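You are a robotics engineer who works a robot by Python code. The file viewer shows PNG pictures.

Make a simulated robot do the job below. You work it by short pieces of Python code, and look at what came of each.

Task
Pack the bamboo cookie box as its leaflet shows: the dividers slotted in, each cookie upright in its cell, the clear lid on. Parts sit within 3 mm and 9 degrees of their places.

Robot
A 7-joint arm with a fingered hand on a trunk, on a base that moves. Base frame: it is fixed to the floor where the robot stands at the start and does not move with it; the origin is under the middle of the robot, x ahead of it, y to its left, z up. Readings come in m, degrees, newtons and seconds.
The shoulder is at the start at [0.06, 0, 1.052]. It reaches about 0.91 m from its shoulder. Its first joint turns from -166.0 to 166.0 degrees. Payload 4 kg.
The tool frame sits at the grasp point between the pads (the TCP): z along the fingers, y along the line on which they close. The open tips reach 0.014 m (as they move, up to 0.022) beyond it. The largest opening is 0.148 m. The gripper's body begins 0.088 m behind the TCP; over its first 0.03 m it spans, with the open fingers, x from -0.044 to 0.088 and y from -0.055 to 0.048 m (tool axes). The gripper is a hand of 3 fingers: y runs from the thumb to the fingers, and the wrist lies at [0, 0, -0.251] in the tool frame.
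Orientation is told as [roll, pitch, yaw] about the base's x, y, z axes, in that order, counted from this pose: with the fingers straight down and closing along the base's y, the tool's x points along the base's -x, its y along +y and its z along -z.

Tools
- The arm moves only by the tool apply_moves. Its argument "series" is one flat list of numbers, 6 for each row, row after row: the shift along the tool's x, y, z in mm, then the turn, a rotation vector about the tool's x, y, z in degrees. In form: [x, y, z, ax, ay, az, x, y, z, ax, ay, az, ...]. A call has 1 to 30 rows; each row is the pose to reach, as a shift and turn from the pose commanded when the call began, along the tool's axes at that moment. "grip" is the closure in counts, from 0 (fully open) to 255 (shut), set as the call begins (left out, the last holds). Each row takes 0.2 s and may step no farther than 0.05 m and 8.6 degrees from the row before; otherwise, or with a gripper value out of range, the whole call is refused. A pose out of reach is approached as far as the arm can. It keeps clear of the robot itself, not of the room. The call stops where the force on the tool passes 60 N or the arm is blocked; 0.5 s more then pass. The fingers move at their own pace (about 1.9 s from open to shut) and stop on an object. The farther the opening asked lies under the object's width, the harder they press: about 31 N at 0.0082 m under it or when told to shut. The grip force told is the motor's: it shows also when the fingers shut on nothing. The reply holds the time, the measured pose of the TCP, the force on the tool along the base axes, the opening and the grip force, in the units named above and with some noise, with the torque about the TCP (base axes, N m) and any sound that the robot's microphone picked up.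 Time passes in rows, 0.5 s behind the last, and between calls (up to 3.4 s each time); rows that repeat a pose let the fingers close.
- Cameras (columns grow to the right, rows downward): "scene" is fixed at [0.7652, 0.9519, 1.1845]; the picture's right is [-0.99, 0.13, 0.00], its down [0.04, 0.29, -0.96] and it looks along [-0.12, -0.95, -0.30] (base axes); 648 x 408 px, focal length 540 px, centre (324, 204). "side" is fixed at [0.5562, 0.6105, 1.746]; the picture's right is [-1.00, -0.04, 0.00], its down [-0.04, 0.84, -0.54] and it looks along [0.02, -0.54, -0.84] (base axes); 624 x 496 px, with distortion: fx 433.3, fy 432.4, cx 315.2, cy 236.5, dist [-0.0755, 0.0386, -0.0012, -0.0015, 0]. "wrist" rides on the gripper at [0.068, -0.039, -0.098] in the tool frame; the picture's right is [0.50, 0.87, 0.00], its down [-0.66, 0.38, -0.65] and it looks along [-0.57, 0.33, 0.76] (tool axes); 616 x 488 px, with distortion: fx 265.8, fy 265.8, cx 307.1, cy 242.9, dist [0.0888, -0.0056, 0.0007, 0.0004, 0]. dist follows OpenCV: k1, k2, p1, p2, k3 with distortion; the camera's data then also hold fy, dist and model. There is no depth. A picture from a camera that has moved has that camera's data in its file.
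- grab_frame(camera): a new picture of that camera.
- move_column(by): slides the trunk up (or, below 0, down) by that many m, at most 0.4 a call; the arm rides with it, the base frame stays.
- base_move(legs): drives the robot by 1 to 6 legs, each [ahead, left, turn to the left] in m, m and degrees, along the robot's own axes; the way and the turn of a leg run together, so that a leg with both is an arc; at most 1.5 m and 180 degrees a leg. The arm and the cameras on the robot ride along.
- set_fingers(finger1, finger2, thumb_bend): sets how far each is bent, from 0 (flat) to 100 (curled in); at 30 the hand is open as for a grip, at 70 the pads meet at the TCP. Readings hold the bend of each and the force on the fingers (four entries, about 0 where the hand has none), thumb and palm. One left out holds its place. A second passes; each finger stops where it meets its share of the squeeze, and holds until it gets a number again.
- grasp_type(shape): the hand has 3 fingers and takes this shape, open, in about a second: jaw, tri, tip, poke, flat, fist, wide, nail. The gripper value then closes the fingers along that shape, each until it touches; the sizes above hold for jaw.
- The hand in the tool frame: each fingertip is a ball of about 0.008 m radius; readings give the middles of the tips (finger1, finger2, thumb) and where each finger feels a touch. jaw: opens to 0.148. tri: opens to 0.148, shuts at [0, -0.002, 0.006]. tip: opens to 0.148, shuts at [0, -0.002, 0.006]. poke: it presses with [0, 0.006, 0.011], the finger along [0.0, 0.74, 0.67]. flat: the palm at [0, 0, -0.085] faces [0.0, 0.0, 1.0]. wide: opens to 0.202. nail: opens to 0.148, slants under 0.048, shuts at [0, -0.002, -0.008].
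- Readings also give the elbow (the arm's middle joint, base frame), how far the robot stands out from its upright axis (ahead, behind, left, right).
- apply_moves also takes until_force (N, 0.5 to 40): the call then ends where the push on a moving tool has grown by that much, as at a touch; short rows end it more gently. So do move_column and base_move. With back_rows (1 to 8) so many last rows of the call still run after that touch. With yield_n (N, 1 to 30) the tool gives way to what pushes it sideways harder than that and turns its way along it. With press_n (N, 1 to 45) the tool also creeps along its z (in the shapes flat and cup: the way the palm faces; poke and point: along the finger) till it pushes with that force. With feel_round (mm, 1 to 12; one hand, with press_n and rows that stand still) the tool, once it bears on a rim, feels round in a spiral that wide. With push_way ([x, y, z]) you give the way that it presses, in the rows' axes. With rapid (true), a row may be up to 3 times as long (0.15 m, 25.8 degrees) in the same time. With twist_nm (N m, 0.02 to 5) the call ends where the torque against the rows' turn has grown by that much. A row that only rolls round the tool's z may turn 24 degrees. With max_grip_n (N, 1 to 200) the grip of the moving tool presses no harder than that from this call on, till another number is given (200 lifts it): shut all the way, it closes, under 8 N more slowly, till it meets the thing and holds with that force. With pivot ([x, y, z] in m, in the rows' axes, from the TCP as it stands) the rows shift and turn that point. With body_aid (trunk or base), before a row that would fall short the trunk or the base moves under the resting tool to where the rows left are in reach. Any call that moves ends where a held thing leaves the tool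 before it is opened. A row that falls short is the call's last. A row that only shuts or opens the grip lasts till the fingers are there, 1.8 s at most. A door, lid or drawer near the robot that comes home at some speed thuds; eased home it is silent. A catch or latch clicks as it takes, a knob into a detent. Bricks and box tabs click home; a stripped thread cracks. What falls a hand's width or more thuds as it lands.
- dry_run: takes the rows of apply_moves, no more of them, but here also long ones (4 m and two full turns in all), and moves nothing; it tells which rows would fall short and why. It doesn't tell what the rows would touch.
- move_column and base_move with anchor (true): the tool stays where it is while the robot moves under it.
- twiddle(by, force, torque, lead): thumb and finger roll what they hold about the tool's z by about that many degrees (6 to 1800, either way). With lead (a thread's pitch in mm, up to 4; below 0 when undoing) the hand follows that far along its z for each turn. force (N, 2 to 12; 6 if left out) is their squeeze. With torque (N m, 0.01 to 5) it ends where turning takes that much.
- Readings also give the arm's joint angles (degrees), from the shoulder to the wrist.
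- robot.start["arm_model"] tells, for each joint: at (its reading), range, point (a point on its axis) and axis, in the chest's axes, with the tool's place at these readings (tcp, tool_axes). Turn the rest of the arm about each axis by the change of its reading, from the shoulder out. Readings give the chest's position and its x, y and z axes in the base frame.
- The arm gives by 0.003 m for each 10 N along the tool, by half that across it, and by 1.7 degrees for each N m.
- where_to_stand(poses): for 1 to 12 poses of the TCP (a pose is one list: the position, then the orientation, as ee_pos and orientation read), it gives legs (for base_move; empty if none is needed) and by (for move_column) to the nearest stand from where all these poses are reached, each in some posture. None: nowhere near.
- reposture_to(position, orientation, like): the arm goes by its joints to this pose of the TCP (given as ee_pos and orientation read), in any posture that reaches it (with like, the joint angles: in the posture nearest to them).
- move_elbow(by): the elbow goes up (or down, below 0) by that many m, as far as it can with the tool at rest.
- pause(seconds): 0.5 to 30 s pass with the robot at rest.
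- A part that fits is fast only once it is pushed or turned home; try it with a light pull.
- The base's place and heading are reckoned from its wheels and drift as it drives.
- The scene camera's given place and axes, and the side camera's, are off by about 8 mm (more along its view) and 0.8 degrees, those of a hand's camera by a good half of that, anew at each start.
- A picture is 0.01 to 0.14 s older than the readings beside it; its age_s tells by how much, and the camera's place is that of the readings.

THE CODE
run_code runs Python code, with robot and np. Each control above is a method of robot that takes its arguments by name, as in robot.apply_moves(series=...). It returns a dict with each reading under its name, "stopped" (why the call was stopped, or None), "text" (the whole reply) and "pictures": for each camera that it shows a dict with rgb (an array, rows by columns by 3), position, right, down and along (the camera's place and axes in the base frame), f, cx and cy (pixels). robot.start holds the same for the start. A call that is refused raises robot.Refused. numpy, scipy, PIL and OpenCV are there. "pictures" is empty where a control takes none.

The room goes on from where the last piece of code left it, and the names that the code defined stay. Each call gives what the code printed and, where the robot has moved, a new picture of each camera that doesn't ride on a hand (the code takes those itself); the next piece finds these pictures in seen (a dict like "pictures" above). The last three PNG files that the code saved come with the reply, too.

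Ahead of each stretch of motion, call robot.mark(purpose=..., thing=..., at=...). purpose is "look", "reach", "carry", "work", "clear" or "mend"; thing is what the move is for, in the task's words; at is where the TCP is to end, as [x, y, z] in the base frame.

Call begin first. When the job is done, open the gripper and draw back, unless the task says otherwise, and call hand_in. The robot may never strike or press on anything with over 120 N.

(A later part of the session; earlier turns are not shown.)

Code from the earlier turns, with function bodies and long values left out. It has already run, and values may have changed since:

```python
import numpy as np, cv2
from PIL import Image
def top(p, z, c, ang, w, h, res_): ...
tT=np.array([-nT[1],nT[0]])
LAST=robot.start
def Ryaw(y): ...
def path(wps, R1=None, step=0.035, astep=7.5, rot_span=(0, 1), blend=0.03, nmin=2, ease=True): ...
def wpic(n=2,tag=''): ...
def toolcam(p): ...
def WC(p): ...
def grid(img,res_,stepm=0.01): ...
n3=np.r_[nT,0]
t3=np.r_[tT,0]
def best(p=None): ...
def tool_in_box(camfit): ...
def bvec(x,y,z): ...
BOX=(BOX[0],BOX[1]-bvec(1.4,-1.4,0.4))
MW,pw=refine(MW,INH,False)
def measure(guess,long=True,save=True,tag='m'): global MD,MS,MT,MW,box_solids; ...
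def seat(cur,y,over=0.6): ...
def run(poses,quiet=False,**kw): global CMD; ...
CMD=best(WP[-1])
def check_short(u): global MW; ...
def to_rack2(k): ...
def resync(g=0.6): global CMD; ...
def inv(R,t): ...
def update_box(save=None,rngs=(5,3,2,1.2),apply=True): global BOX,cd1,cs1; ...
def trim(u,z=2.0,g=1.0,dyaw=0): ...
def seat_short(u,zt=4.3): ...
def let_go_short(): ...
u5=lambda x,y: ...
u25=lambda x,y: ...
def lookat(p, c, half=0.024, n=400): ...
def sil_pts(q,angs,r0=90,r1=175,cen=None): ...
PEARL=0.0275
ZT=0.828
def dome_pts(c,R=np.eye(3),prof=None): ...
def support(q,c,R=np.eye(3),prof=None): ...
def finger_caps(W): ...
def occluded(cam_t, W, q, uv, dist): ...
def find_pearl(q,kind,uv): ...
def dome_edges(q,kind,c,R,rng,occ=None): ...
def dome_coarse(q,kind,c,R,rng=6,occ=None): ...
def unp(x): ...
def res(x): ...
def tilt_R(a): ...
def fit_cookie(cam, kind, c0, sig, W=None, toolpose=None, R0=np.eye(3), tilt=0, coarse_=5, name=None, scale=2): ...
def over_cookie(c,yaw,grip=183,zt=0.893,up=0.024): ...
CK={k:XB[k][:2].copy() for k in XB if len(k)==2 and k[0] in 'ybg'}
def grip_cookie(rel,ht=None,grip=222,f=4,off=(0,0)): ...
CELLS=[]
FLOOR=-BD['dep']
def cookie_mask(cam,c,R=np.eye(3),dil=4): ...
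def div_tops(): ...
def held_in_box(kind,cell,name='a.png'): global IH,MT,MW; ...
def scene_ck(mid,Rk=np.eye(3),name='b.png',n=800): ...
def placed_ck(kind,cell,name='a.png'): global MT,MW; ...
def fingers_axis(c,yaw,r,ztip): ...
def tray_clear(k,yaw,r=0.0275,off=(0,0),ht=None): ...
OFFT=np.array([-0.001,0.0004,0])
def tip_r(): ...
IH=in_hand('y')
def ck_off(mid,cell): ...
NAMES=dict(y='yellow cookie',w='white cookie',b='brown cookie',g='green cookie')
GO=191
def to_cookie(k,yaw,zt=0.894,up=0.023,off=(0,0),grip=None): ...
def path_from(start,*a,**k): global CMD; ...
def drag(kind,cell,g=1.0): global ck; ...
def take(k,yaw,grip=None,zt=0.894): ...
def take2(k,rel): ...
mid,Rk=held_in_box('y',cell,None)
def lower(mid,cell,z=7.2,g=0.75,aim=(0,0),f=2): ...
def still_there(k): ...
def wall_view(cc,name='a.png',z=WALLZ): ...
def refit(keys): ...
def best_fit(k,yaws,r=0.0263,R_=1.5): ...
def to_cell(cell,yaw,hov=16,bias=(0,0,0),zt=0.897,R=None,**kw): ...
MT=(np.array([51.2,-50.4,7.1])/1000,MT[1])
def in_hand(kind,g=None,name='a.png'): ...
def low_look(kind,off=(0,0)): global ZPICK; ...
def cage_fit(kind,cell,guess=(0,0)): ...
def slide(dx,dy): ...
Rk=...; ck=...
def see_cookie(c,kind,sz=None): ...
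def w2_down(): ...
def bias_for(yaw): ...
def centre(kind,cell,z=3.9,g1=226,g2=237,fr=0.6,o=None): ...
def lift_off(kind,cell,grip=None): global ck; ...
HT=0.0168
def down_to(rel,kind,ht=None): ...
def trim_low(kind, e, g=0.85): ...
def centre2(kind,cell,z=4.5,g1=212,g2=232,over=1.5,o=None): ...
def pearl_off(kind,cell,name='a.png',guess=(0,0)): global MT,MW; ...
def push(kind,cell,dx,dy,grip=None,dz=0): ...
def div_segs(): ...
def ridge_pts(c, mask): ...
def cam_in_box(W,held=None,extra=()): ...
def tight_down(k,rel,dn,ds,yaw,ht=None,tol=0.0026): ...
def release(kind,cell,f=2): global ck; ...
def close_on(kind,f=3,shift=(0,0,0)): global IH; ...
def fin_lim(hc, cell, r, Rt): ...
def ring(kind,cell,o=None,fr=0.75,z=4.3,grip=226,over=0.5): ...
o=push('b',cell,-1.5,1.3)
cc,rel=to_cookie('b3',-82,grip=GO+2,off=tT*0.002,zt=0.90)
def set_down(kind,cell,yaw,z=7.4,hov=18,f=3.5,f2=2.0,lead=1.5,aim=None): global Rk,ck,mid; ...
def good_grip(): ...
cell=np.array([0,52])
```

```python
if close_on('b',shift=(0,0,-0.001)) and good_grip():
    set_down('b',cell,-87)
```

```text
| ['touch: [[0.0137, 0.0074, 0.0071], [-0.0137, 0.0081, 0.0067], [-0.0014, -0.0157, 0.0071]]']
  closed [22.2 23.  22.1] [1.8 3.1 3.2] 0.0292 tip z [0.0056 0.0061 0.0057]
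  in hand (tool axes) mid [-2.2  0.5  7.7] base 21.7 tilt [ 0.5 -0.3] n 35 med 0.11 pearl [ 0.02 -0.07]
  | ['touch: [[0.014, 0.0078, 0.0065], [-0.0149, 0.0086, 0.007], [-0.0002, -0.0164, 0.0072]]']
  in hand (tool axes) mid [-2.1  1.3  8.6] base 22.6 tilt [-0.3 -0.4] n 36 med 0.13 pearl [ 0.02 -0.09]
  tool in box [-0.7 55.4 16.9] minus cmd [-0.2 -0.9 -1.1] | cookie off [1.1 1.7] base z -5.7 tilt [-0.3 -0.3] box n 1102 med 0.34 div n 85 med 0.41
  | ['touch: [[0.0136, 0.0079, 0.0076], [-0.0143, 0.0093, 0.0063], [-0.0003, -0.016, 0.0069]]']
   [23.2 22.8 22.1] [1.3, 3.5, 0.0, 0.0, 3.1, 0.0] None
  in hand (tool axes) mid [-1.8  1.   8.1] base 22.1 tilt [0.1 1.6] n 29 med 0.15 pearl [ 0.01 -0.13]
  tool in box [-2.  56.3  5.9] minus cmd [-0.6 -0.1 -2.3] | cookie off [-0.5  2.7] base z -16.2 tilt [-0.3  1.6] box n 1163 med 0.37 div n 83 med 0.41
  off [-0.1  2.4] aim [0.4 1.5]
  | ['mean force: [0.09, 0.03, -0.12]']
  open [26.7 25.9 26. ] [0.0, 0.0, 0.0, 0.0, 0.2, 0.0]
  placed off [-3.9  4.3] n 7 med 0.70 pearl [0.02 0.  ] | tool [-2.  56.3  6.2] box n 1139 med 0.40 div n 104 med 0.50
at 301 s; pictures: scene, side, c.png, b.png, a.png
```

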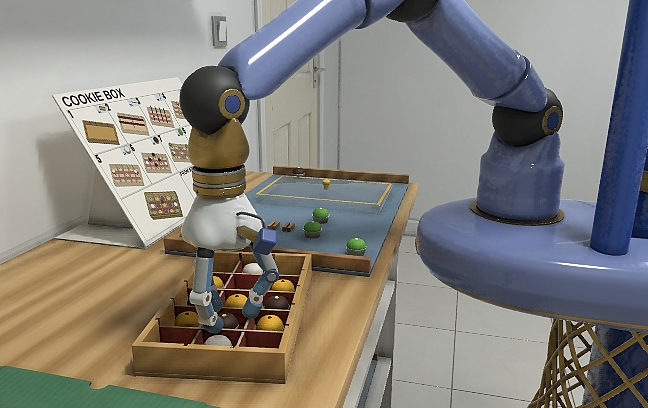

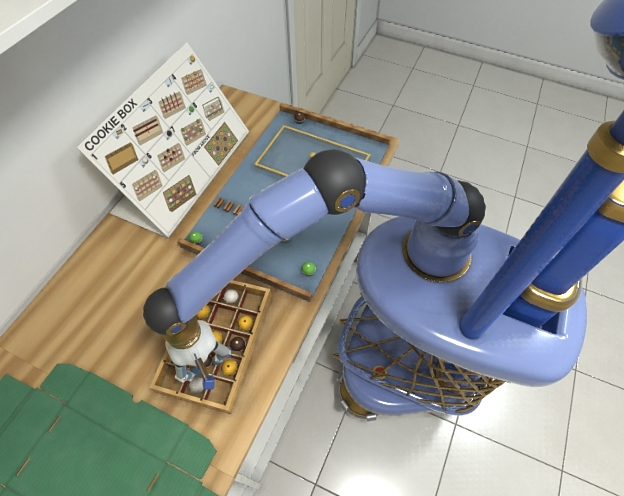

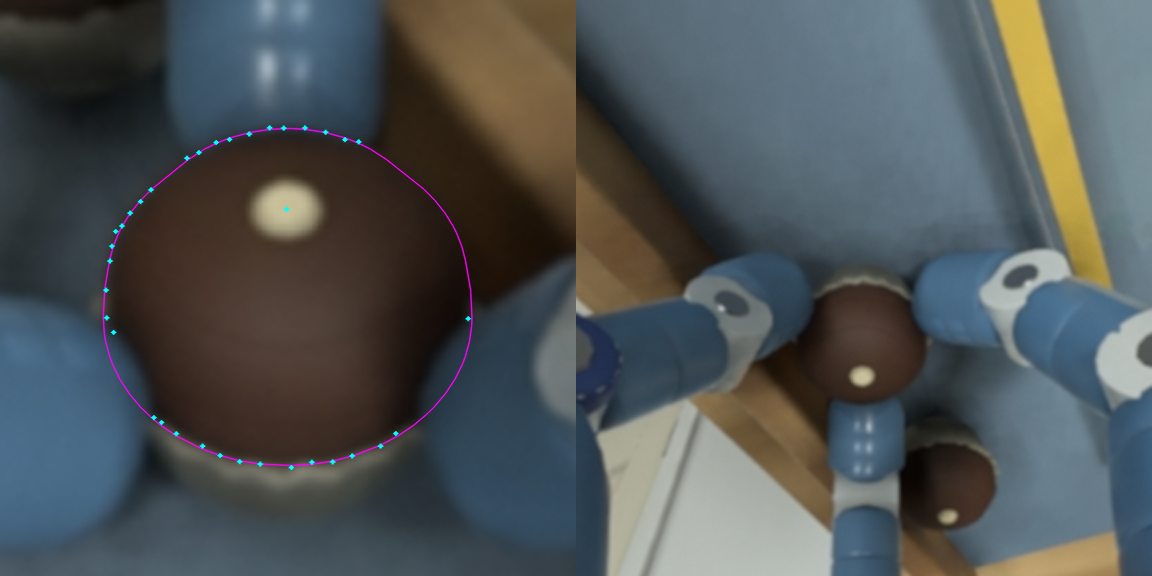

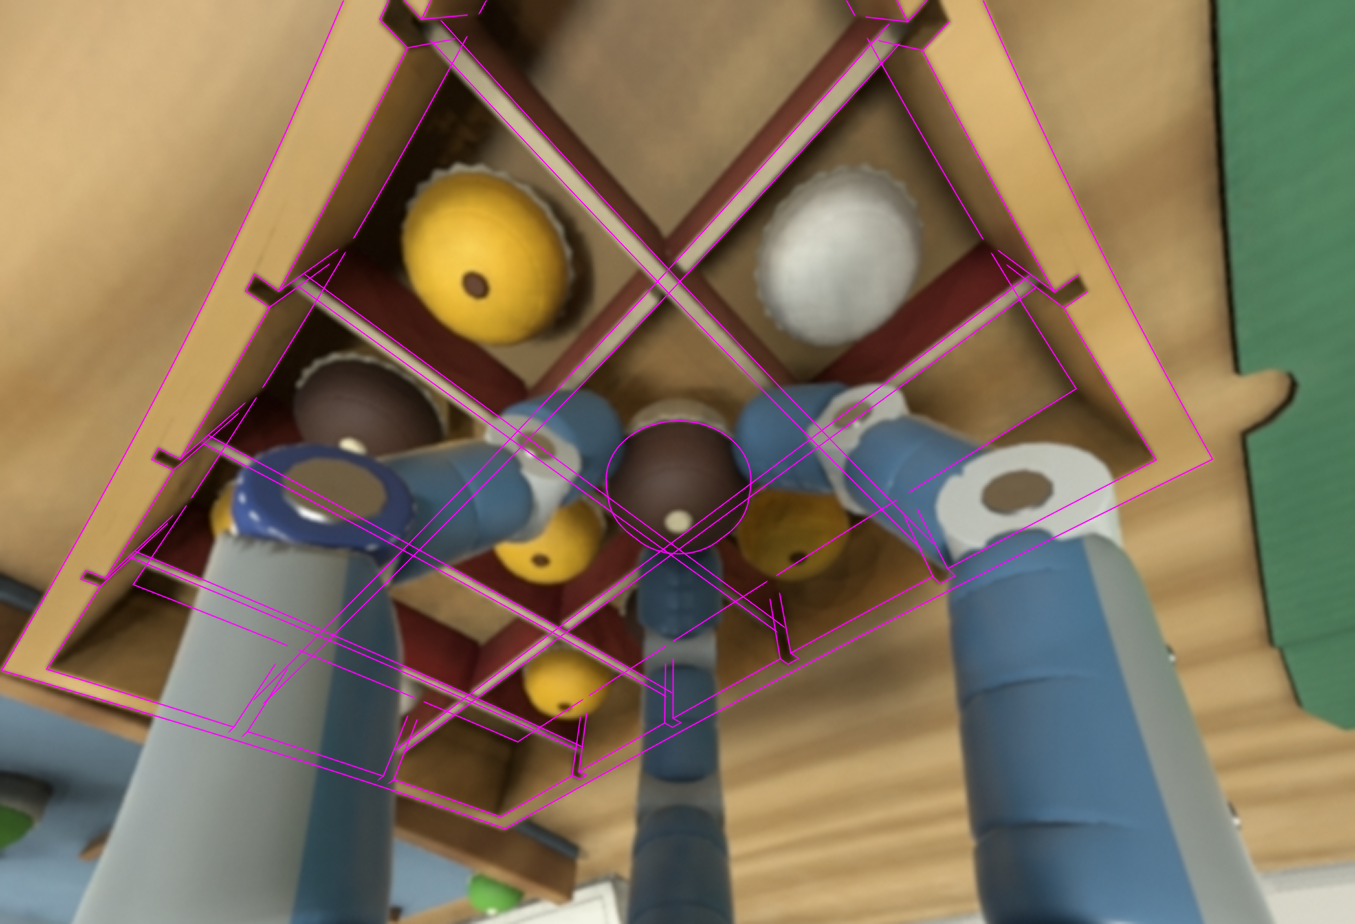

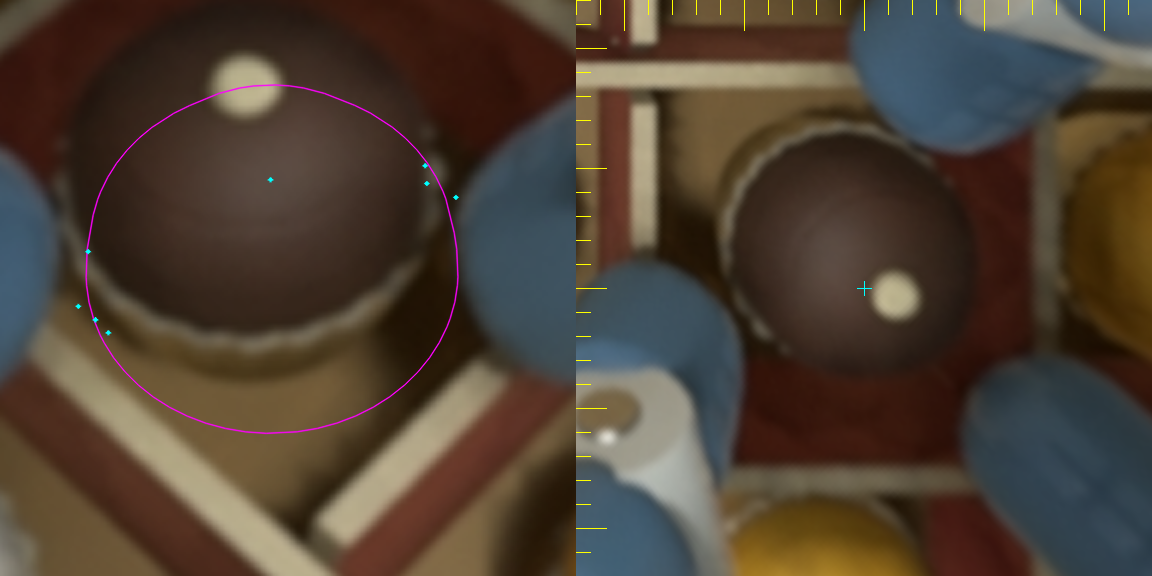

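```python
def pearl_top(c,kind,cell,R_=9):
    q=top(c,FLOOR+PEARL,np.array(cell)/1000,0,0.048,0.048,0.048/288)
    im=q.astype(np.float32); g={'y':-im[...,0],'g':im[...,2]+im[...,0]*1.0-im[...,1]*0.3,'b':im[...,0]+im[...,1]}[kind]
    f=cv2.GaussianBlur(g,(0,0),9)-cv2.GaussianBlur(g,(0,0),18); yy,xx=np.mgrid[0:288,0:288]
    f[np.hypot(xx-144,yy-144)>R_*6]=-1e9
    if kind!='y': f[cv2.GaussianBlur(im[...,2]-im[...,0],(0,0),3)>0]=-1e9
    v,u=np.unravel_index(f.argmax(),f.shape); uv=find_pearl(dict(rgb=q),kind,(u,v)); return np.array([uv[0]-144,144-uv[1]])/6
def placed_ck(kind,cell,name='a.png'):
    global MW,MT
    W=wpic(3,'pl'); c,info=cam_in_box(W,None,[(kind,cell[0],cell[1])]); tt,Rt=tool_in_box(c); MW,MT=c,(tt,Rt)
    g=np.array(cell)+(pearl_top(c,kind,cell) if kind!='w' else 0)
    ck,Rk,i2,img=fit_cookie(c,kind,[g[0]/1000,g[1]/1000,FLOOR],[0.02,0.02,0.0002],W,(tt,Rt),tilt=0,coarse_=8 if kind=='w' else 0)
    print('  placed off',np.round(ck[:2]*1000-cell,1),i2,'| tool',np.round(tt*1000,1),info)
    q=top(c,FLOOR+PEARL,np.array(cell)/1000,0,0.072,0.072,0.000125)
    if name: Image.fromarray(np.hstack([img,grid(q,0.000125,0.003)])).save(name)
    return ck
ck=placed_ck('b',cell)
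o=ring('b',cell,grip=230,over=1.4,z=4.2)
if np.linalg.norm(o)<1.6: lift_off('b',cell,216)
```

```text
placed off [ 3.9 -0.9] n 31 med 0.09 pearl [-0.05  0.04] | tool [-2.  56.3  6.2] box n 1138 med 0.40 div n 104 med 0.50
  plan [([0.8, 1.1], np.float64(6.2)), ([2.9, -0.7], np.float64(5.2)), ([2.9, -0.7], 4.2), ([1.6, -0.4], 4.2), ([-0.2, 0.0], 4.2), ([-1.4, 0.3], 4.2)]
   [15.8 17.5 14.9] [0.0, 0.0, 0.1, 0.0, 0.0, 0.0]
  pearl [ 0.8 -1.1] tool [-1.8 53.6  5.2] box n 1175 med 0.34 div n 99 med 0.40
  placed off [ 0.9 -1. ] n 38 med 0.10 pearl [ 0.04 -0.06] | tool [-1.8 53.5 29.8] box n 1023 med 0.34 div n 93 med 0.40
at 304 s; pictures: scene, side, c.png, a.png
```

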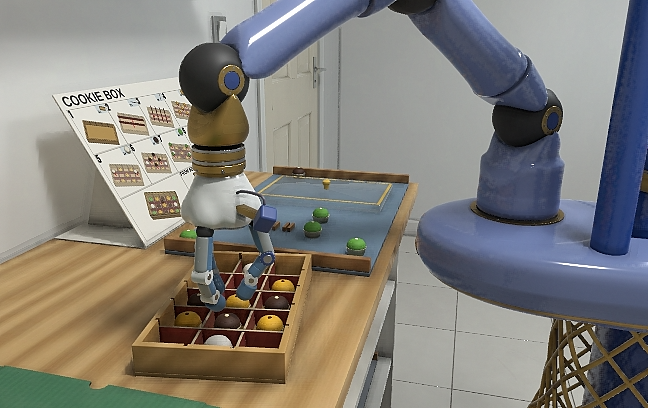

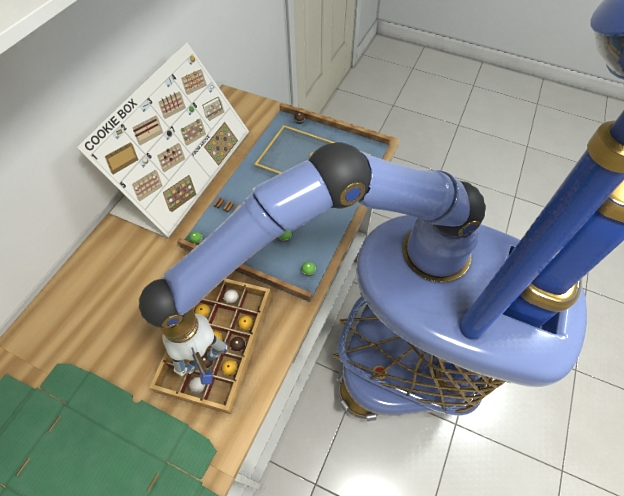

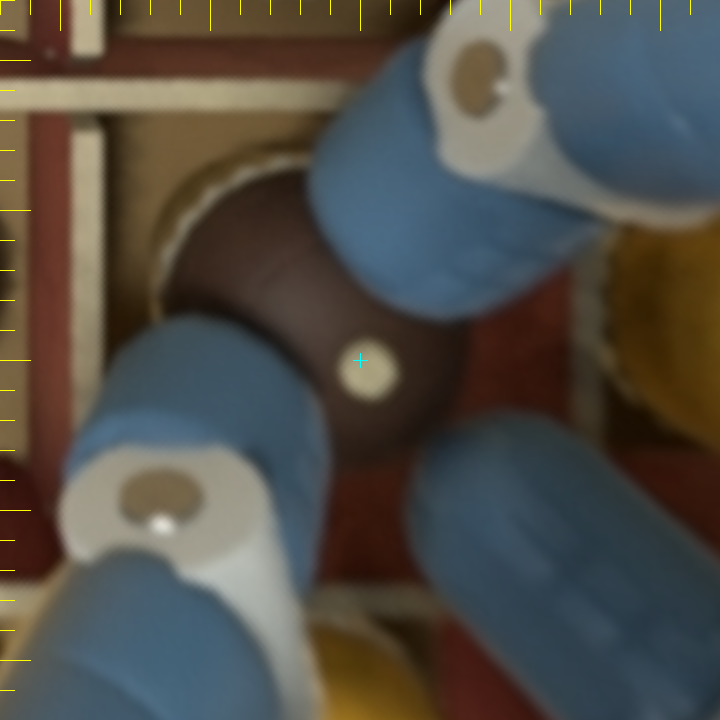

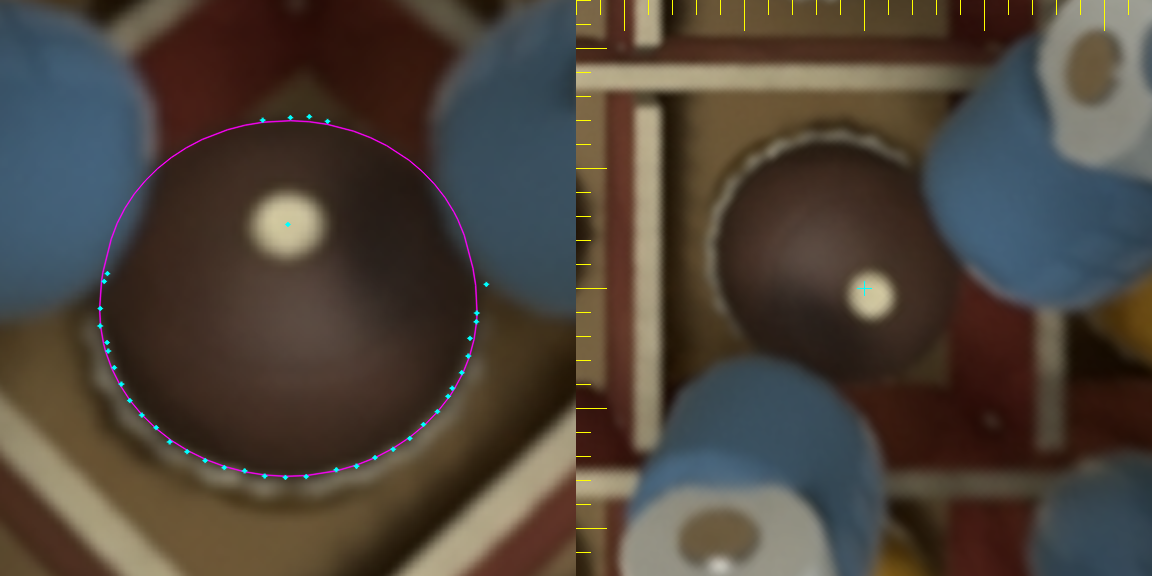

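```python
CELLS.append(('b',0,52)); CK.pop('b3'); still_there('b4')
cc,rel=to_cookie('b4',-82,grip=None,zt=0.90,up=0.027)
wall_view(cc)
```

```text
side cam b4 [-2.3  4.9] n 31 med 0.46 pearl [-0.08 -0.3 ]
t 308.9 pos [0.6436, -0.4027, 0.8771] ori [-0.1, 0.0, -82.0] F [-0.1, 0.0, 0.3] M [-0.03, -0.03, 0.01] w 0.023 gf 0.0 stop None
  cookie [ 0.6447 -0.4051  0.8282] from tool [  0.7  -1.7 -49. ] tool-cmd [-0.3  0.9 -0.4] n 36 med 0.09 pearl [ 0.06 -0.09]
at 309 s; pictures: scene, side, d.png, a.png
```

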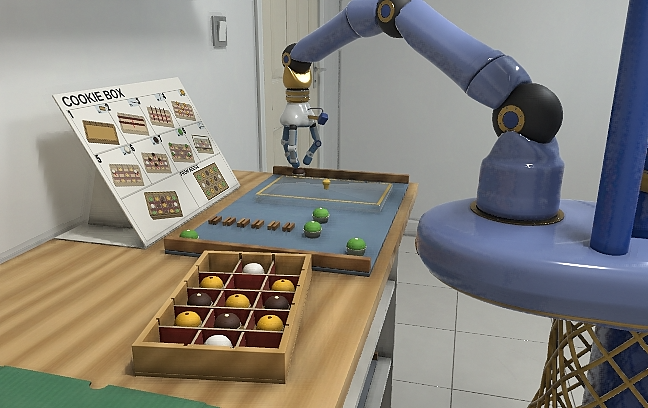

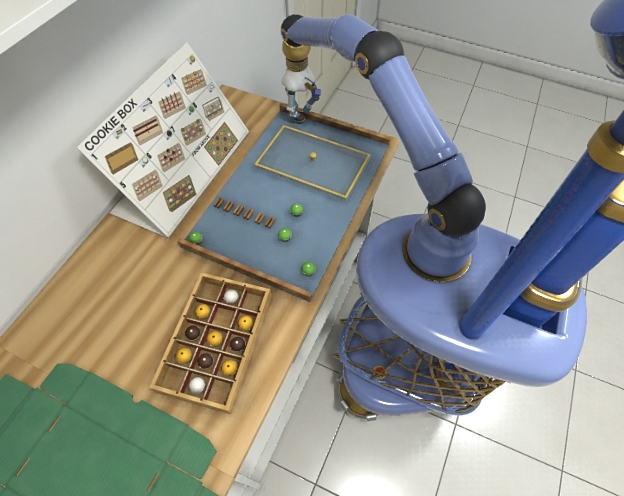

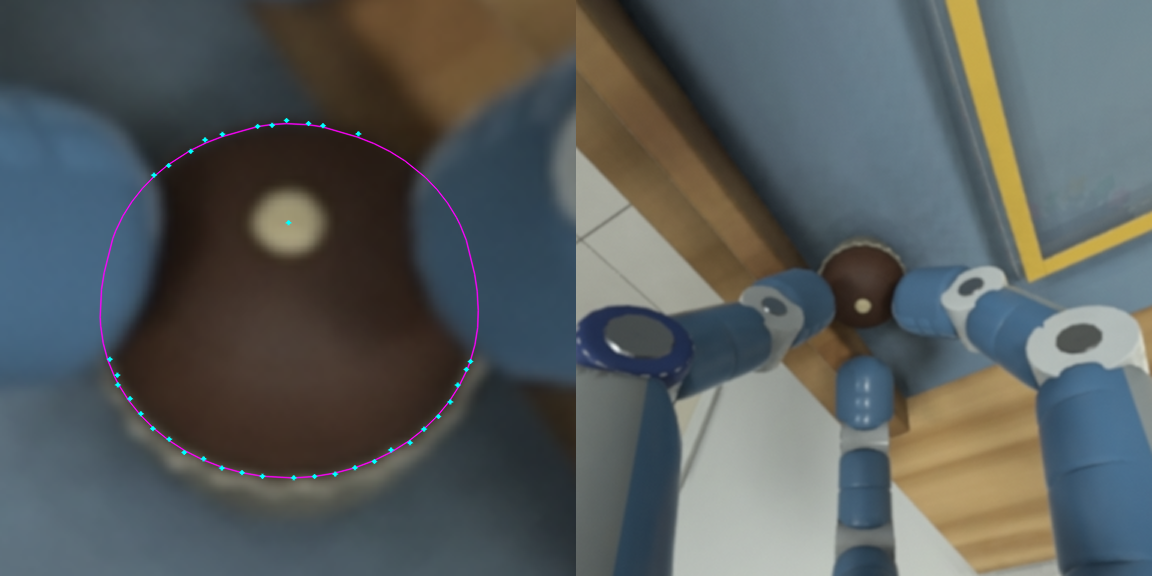

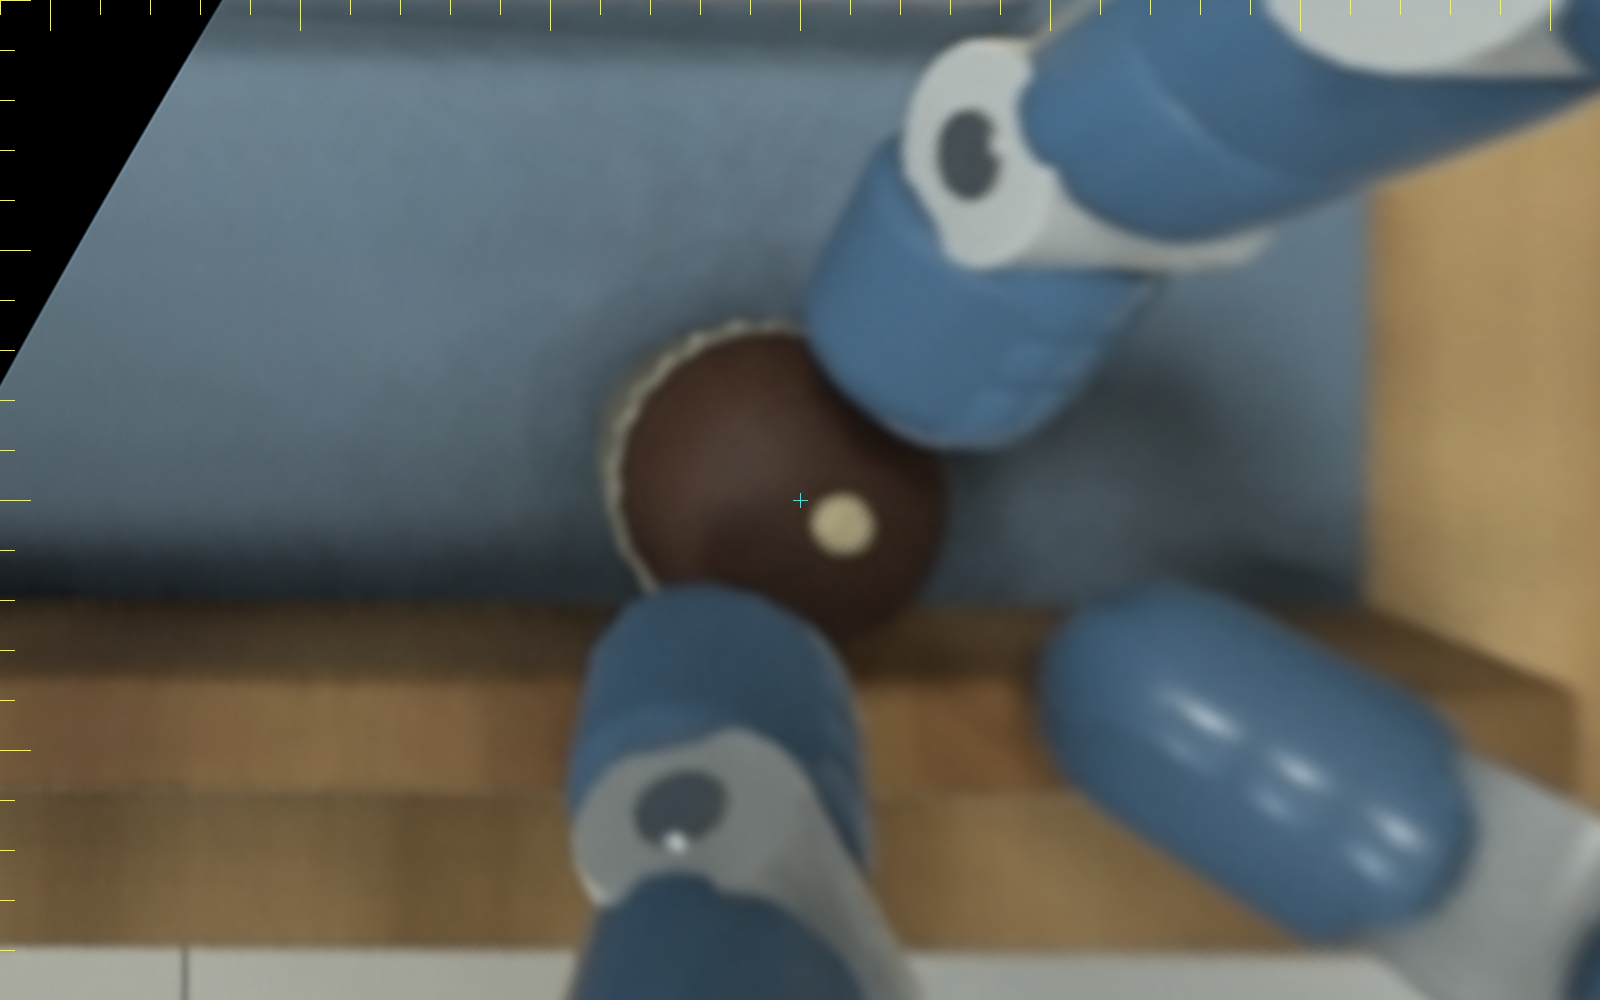

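```python
def draw_clear(k,rel,d,h=0.0353):
    G=CMD[0]+rel-CMD[1]@OFFT+[0,0,h]; G[2]=0.5*G[2]+0.5*(ZT+h)+0.0002; Rc=CMD[1]
    robot.mark(purpose='work',thing=NAMES[k[0]],at=(G+d).tolist())
    run([(G+[0,0,0.008],Rc),(G+[0,0,0.002],Rc),(G,Rc),(G+d*0.2,Rc),(G+d*0.55,Rc),(G+d*0.85,Rc),(G+d,Rc)],quiet=True); print('  ',tip_r(),LAST['finger forces'],LAST['force'])
    W=wpic(3,'ck'); t,R=toolcam(W); b=(best(W)[0]*3+CMD[0])/4; cam=dict(WC(W)); cam['position']=cam['position']+(b-t)
    g=b-d/np.linalg.norm(d)*0.002; c2=dict(cam); c2['position']=cam['position']-[g[0],g[1],ZT-FLOOR]
    g[:2]+=pearl_top(c2,k[0],np.zeros(2))/1000
    cc,Rk,info,img=fit_cookie(cam,k[0],[g[0],g[1],ZT],[0.02,0.02,0.0005],W,(b,R),tilt=3,coarse_=0)
    print('  cookie',np.round(cc,4),'from tool',np.round((cc-b)*1000,1),'tilt',np.round(np.degrees(Rk[:2,2]),1),info); Image.fromarray(img).save('d.png')
    wall_view(cc); return cc,cc-b
CK['b4']=cc[:2].copy()
cc,rel=draw_clear('b4',rel,t3*0.0102)
```

```text
[19.7 20.  19.1] [0.1, 0.0, 0.0, 0.0, 0.1, 0.0] [-0.2, 1.0, 0.7]
  cookie [ 0.6483 -0.4018  0.8284] from tool [ -0.3  -5.5 -35.8] tilt [-0.1  0.1] n 25 med 0.08 pearl [0.01 0.04]
at 310 s; pictures: scene, side, d.png, a.png
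```

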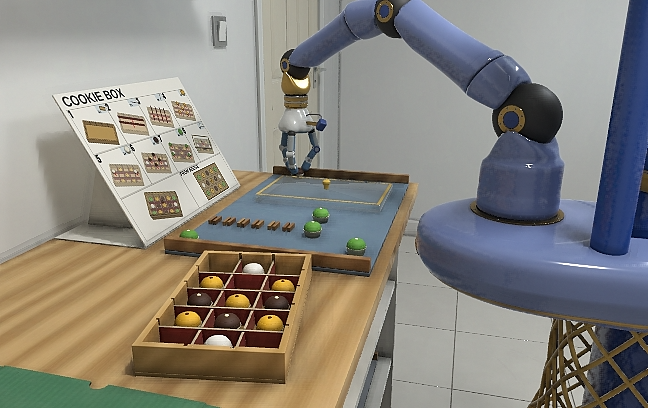

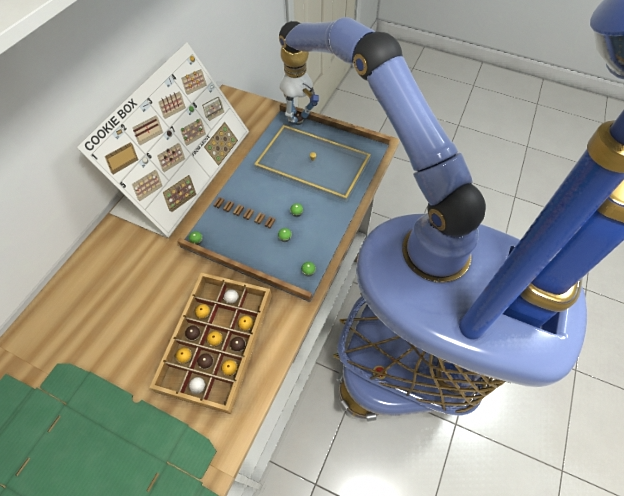

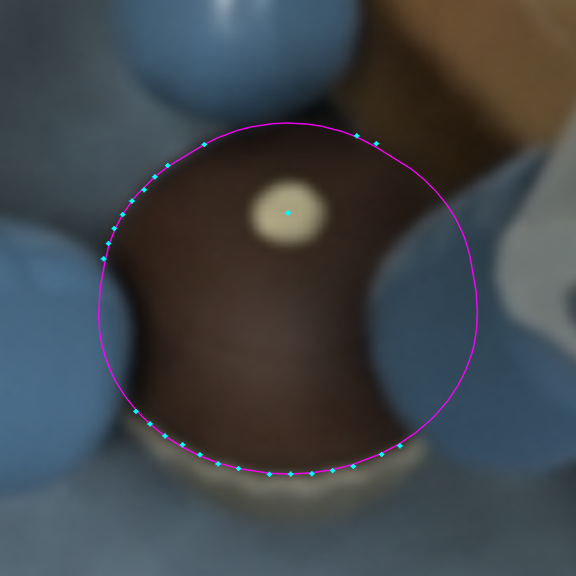

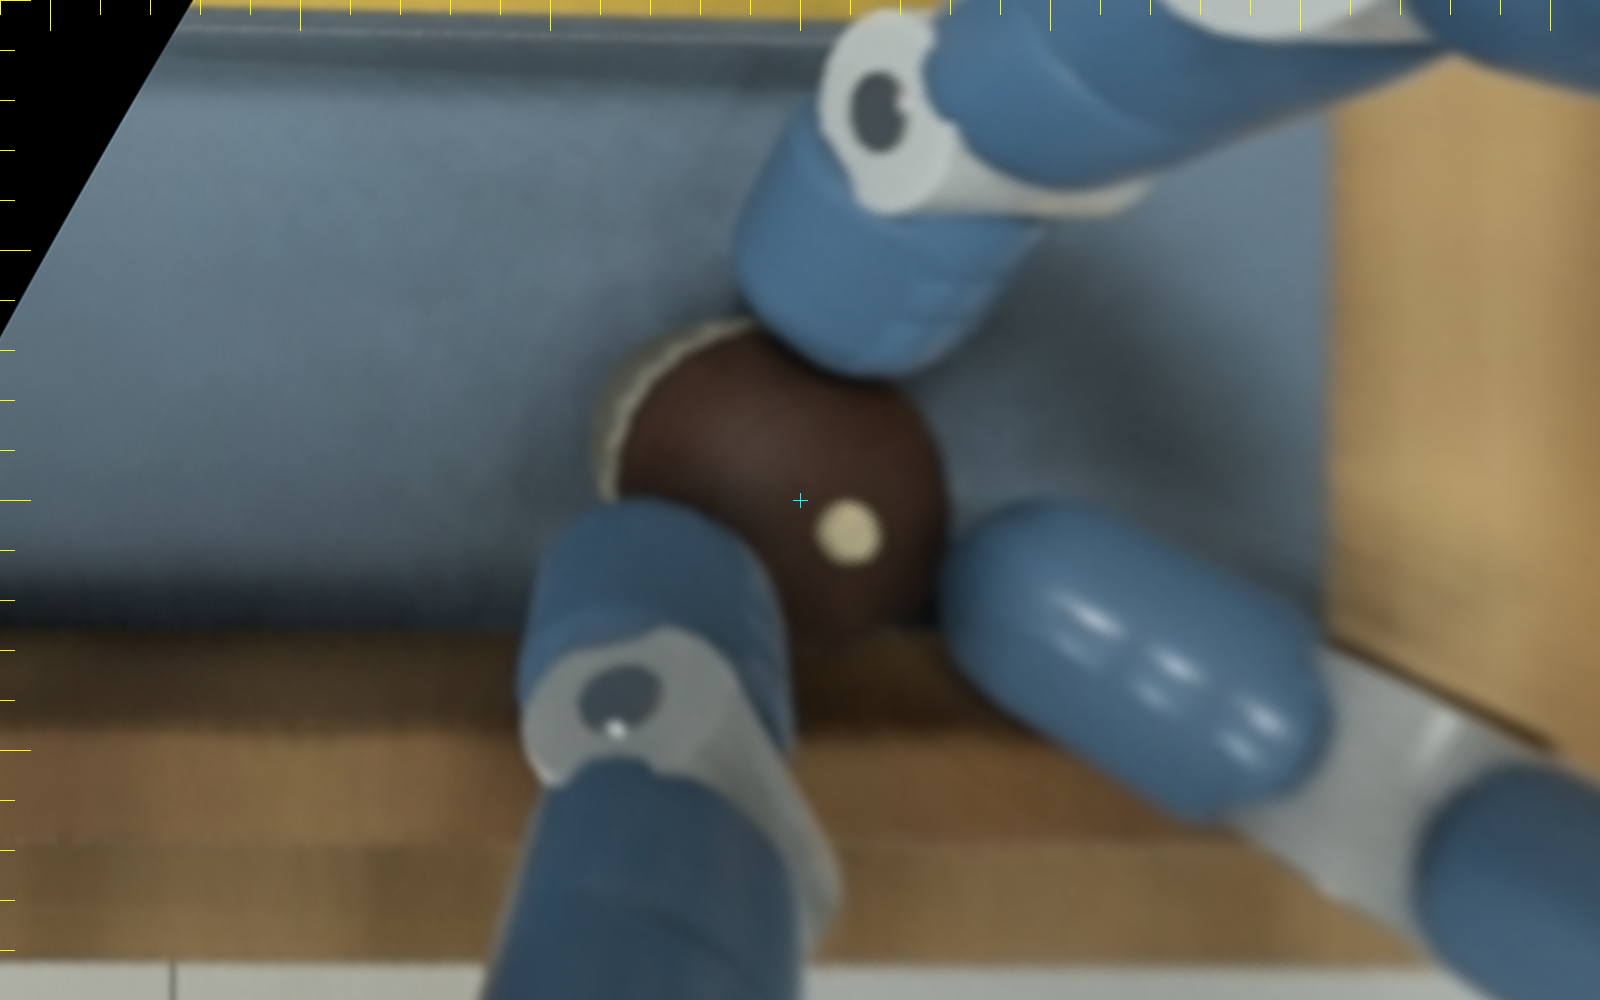

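```python
import inspect
def tight_down(k,rel,dn,ds,yaw,ht=None,tol=0.0026,grip=None,wz=0.016):
    ht=HT if ht is None else ht; off=(n3*dn+t3*ds)/1000; R=Ryaw(yaw)
    G=CMD[0]+rel-R@OFFT+off+[0,0,ht+0.0058]; G[2]=0.5*G[2]+0.5*(ZT+ht+0.0058)+0.0002; w=G.copy(); w[2]+=wz
    kw={} if grip is None else dict(grip=grip)
    robot.mark(purpose='reach',thing=NAMES[k[0]],at=G.tolist())
    run(path([w,G],R,step=0.009,blend=0.005,rot_span=(0,0.4)),until_force=3,quiet=True,**kw); print('  ',LAST['stopped'],LAST['force'])
    r2=low_look(k[0],off); e=r2-CMD[1]@OFFT; print('  cookie from hand centre (n,s)',np.round([e@n3*1000,e@t3*1000],1))
    return LAST['stopped'] is None and max(LAST['finger forces'])<1.0 and np.linalg.norm(e[:2])<tol and abs(-r2[2]-ht-0.0058)<0.0012
print(t3,n3,OFFT)
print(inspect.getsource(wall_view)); wall_view(cc); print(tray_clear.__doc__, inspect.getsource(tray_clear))
```

```text
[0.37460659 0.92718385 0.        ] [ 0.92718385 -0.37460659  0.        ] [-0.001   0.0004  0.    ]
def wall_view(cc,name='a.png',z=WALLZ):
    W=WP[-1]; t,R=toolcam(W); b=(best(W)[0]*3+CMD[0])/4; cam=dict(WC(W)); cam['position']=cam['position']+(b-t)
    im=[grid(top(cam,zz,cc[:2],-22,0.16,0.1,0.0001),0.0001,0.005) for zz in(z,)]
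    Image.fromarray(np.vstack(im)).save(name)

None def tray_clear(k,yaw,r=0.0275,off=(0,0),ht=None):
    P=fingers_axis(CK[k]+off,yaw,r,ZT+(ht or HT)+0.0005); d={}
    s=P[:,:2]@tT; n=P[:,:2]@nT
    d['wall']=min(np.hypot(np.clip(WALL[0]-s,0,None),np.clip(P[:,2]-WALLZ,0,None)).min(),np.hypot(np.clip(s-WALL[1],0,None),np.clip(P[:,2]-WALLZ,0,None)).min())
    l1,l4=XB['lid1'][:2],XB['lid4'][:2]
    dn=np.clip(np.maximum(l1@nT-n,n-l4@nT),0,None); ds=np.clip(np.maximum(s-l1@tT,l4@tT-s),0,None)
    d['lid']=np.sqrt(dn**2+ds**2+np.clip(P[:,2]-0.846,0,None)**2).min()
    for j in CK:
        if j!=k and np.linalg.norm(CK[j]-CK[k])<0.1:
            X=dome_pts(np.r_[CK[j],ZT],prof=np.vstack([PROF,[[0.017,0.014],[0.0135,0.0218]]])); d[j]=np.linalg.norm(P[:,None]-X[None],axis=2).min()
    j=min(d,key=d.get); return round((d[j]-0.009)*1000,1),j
at 310 s; pictures: a.png
```

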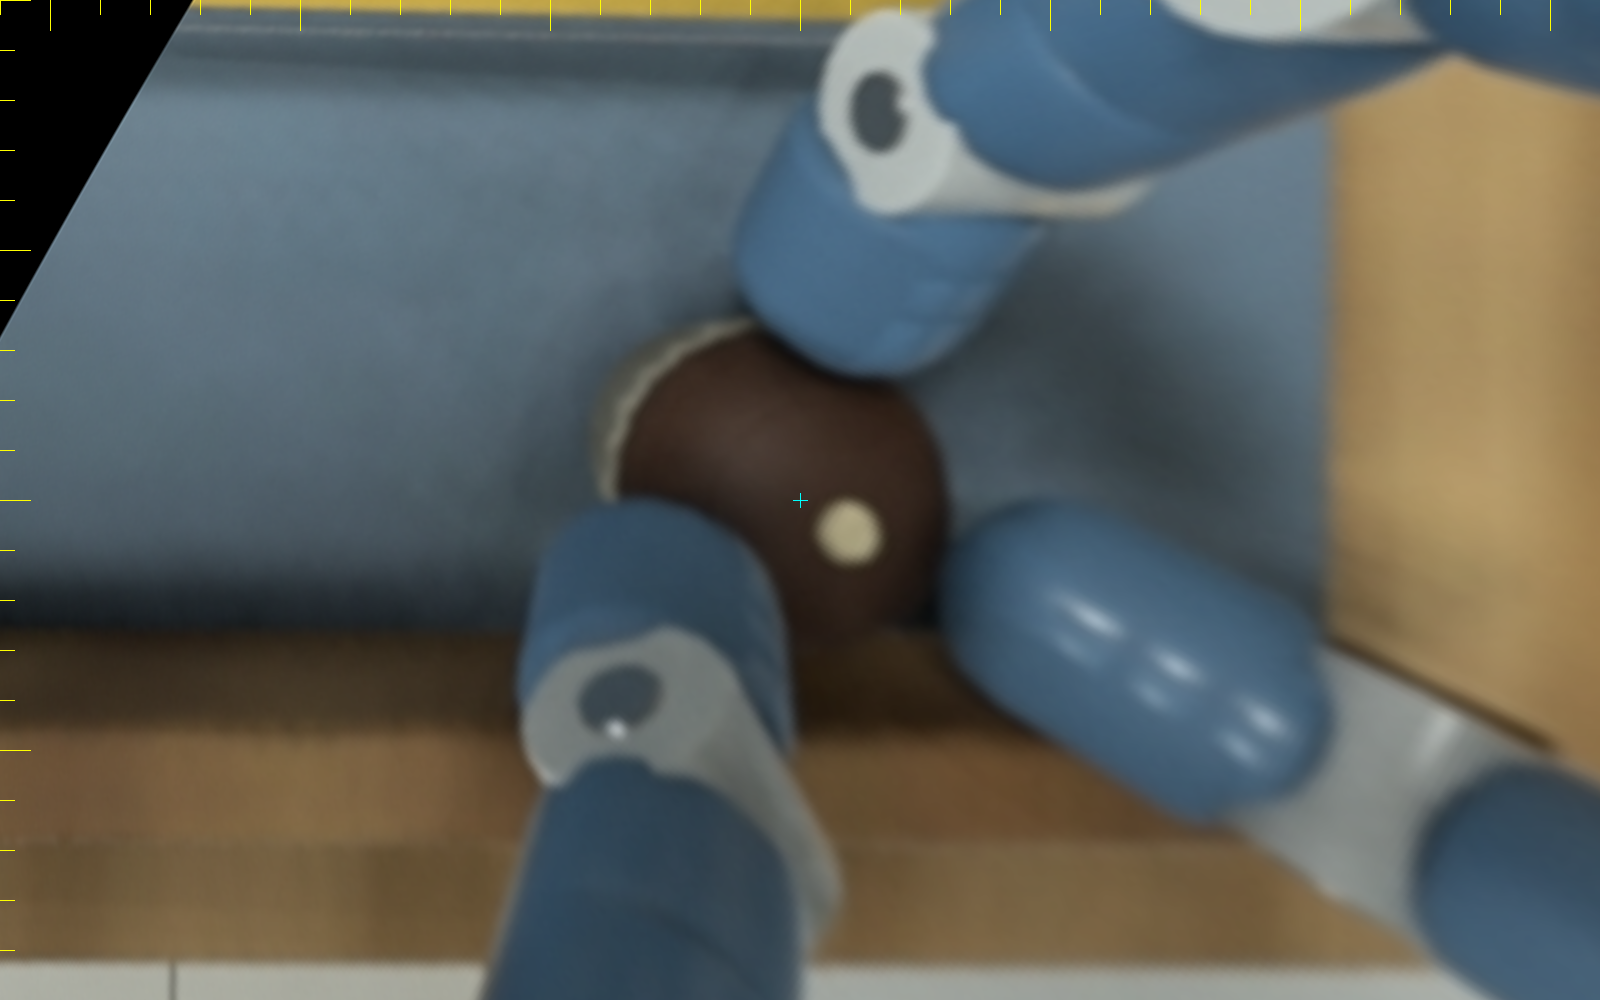

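```python
ok=tight_down('b4',rel,0,2.0,-82,ht=0.0169,grip=193,wz=0.012,tol=0.003); print(ok)
wall_view(cc)
```

```text
| ['touch: [-, [-0.0356, 0.0142, 0.0002], -]']
   None [-0.4, 0.3, 0.0]
  cookie in tool axes [-2.9 -1.2 22.7] n 43 med 0.13 pearl [ 0.05 -0.08] forces [0.0, 0.4, 0.0, 0.0, 0.1, 0.1]
  cookie from hand centre (n,s) [-0.4 -2.5]
True
at 311 s; pictures: scene, side, a.png
```

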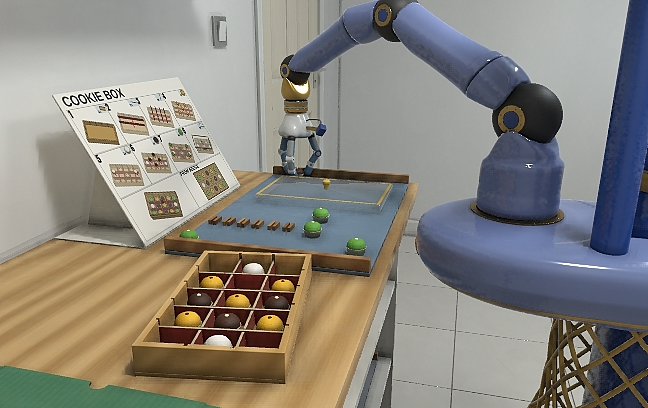

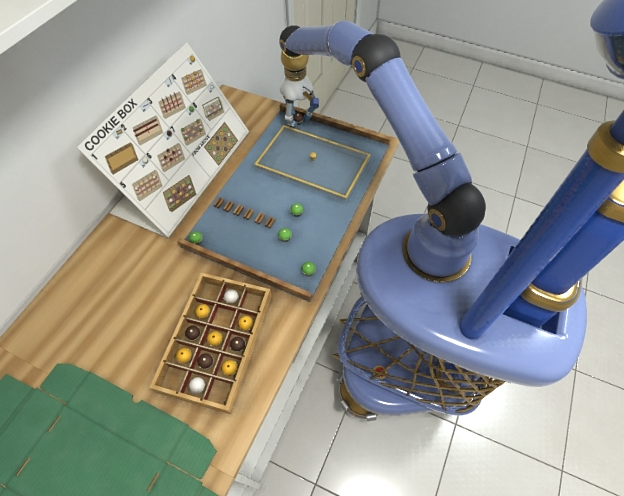

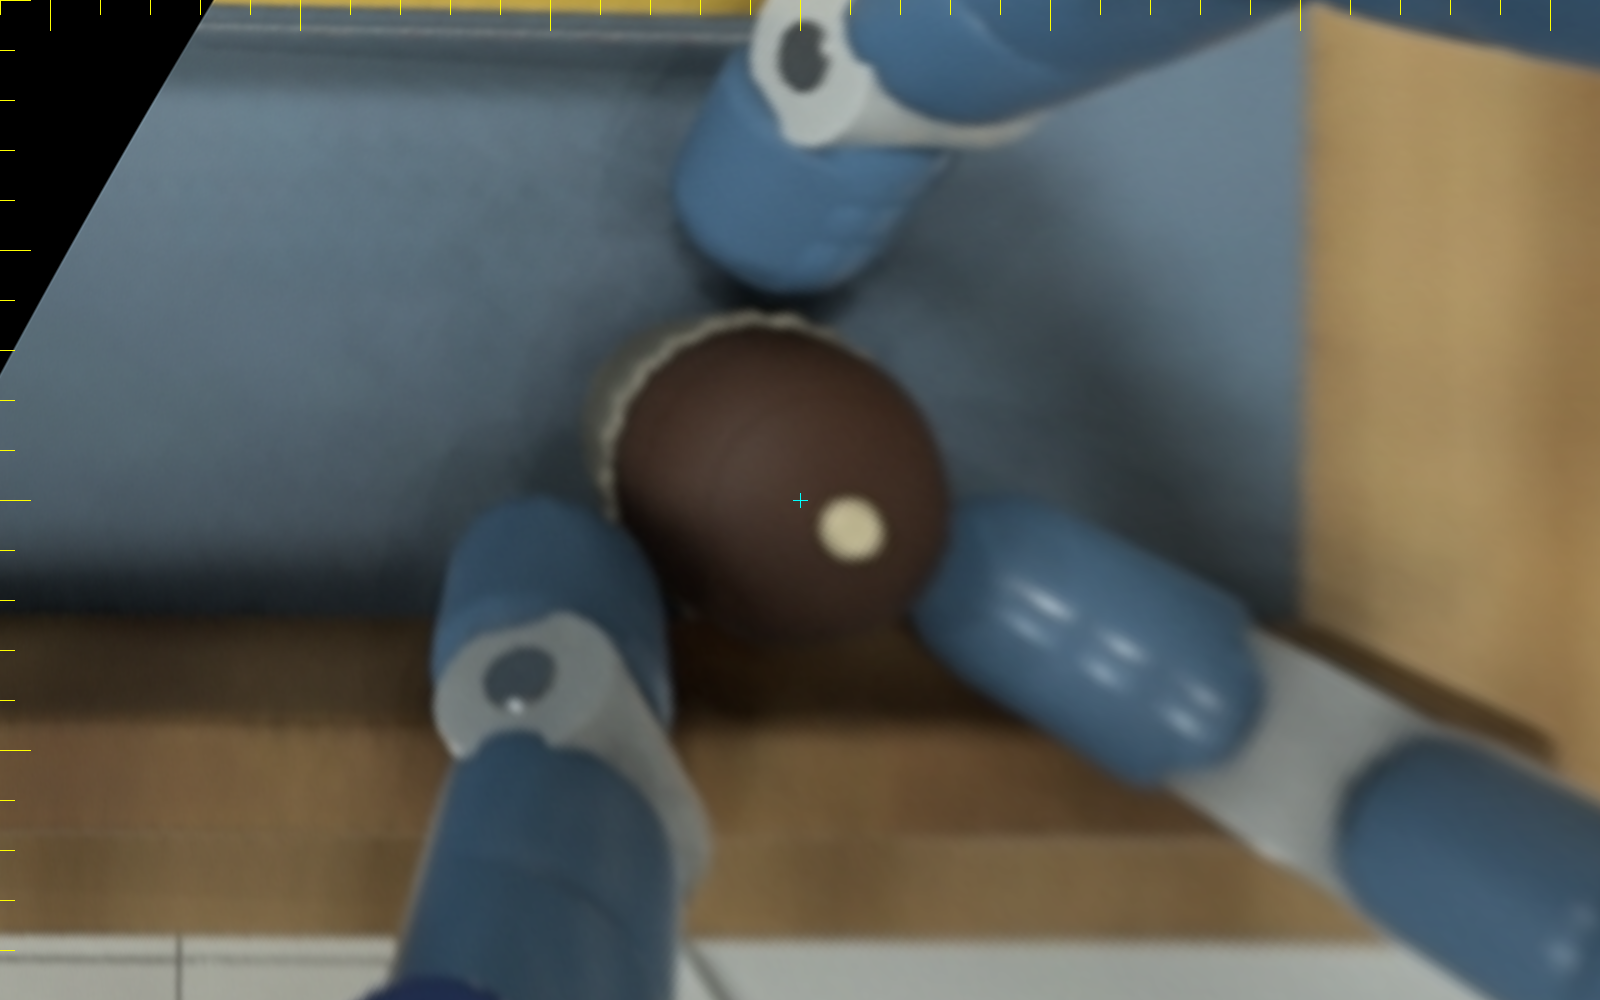

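```python
print(close_on('b')); print(good_grip(), IH[1]*1000)
```

```text
| ['mean force: [0.01, 0.23, 0.65]', 'touch: [[0.0123, 0.008, 0.0079], [-0.0156, 0.0092, 0.0079], [-0.0001, -0.0171, 0.0078]]']
  closed [21.9 23.8 23.4] [1.6 1.8 2. ] 0.0301 tip z [0.0059 0.0061 0.006 ]
  in hand (tool axes) mid [-2.1  0.3  7.9] base 21.9 tilt [-0.3 -0.7] n 36 med 0.10 pearl [ 0.   -0.08]
True
True [-1.89076392  0.38283815 21.87404007]
at 312 s; pictures: scene, side, c.png
```

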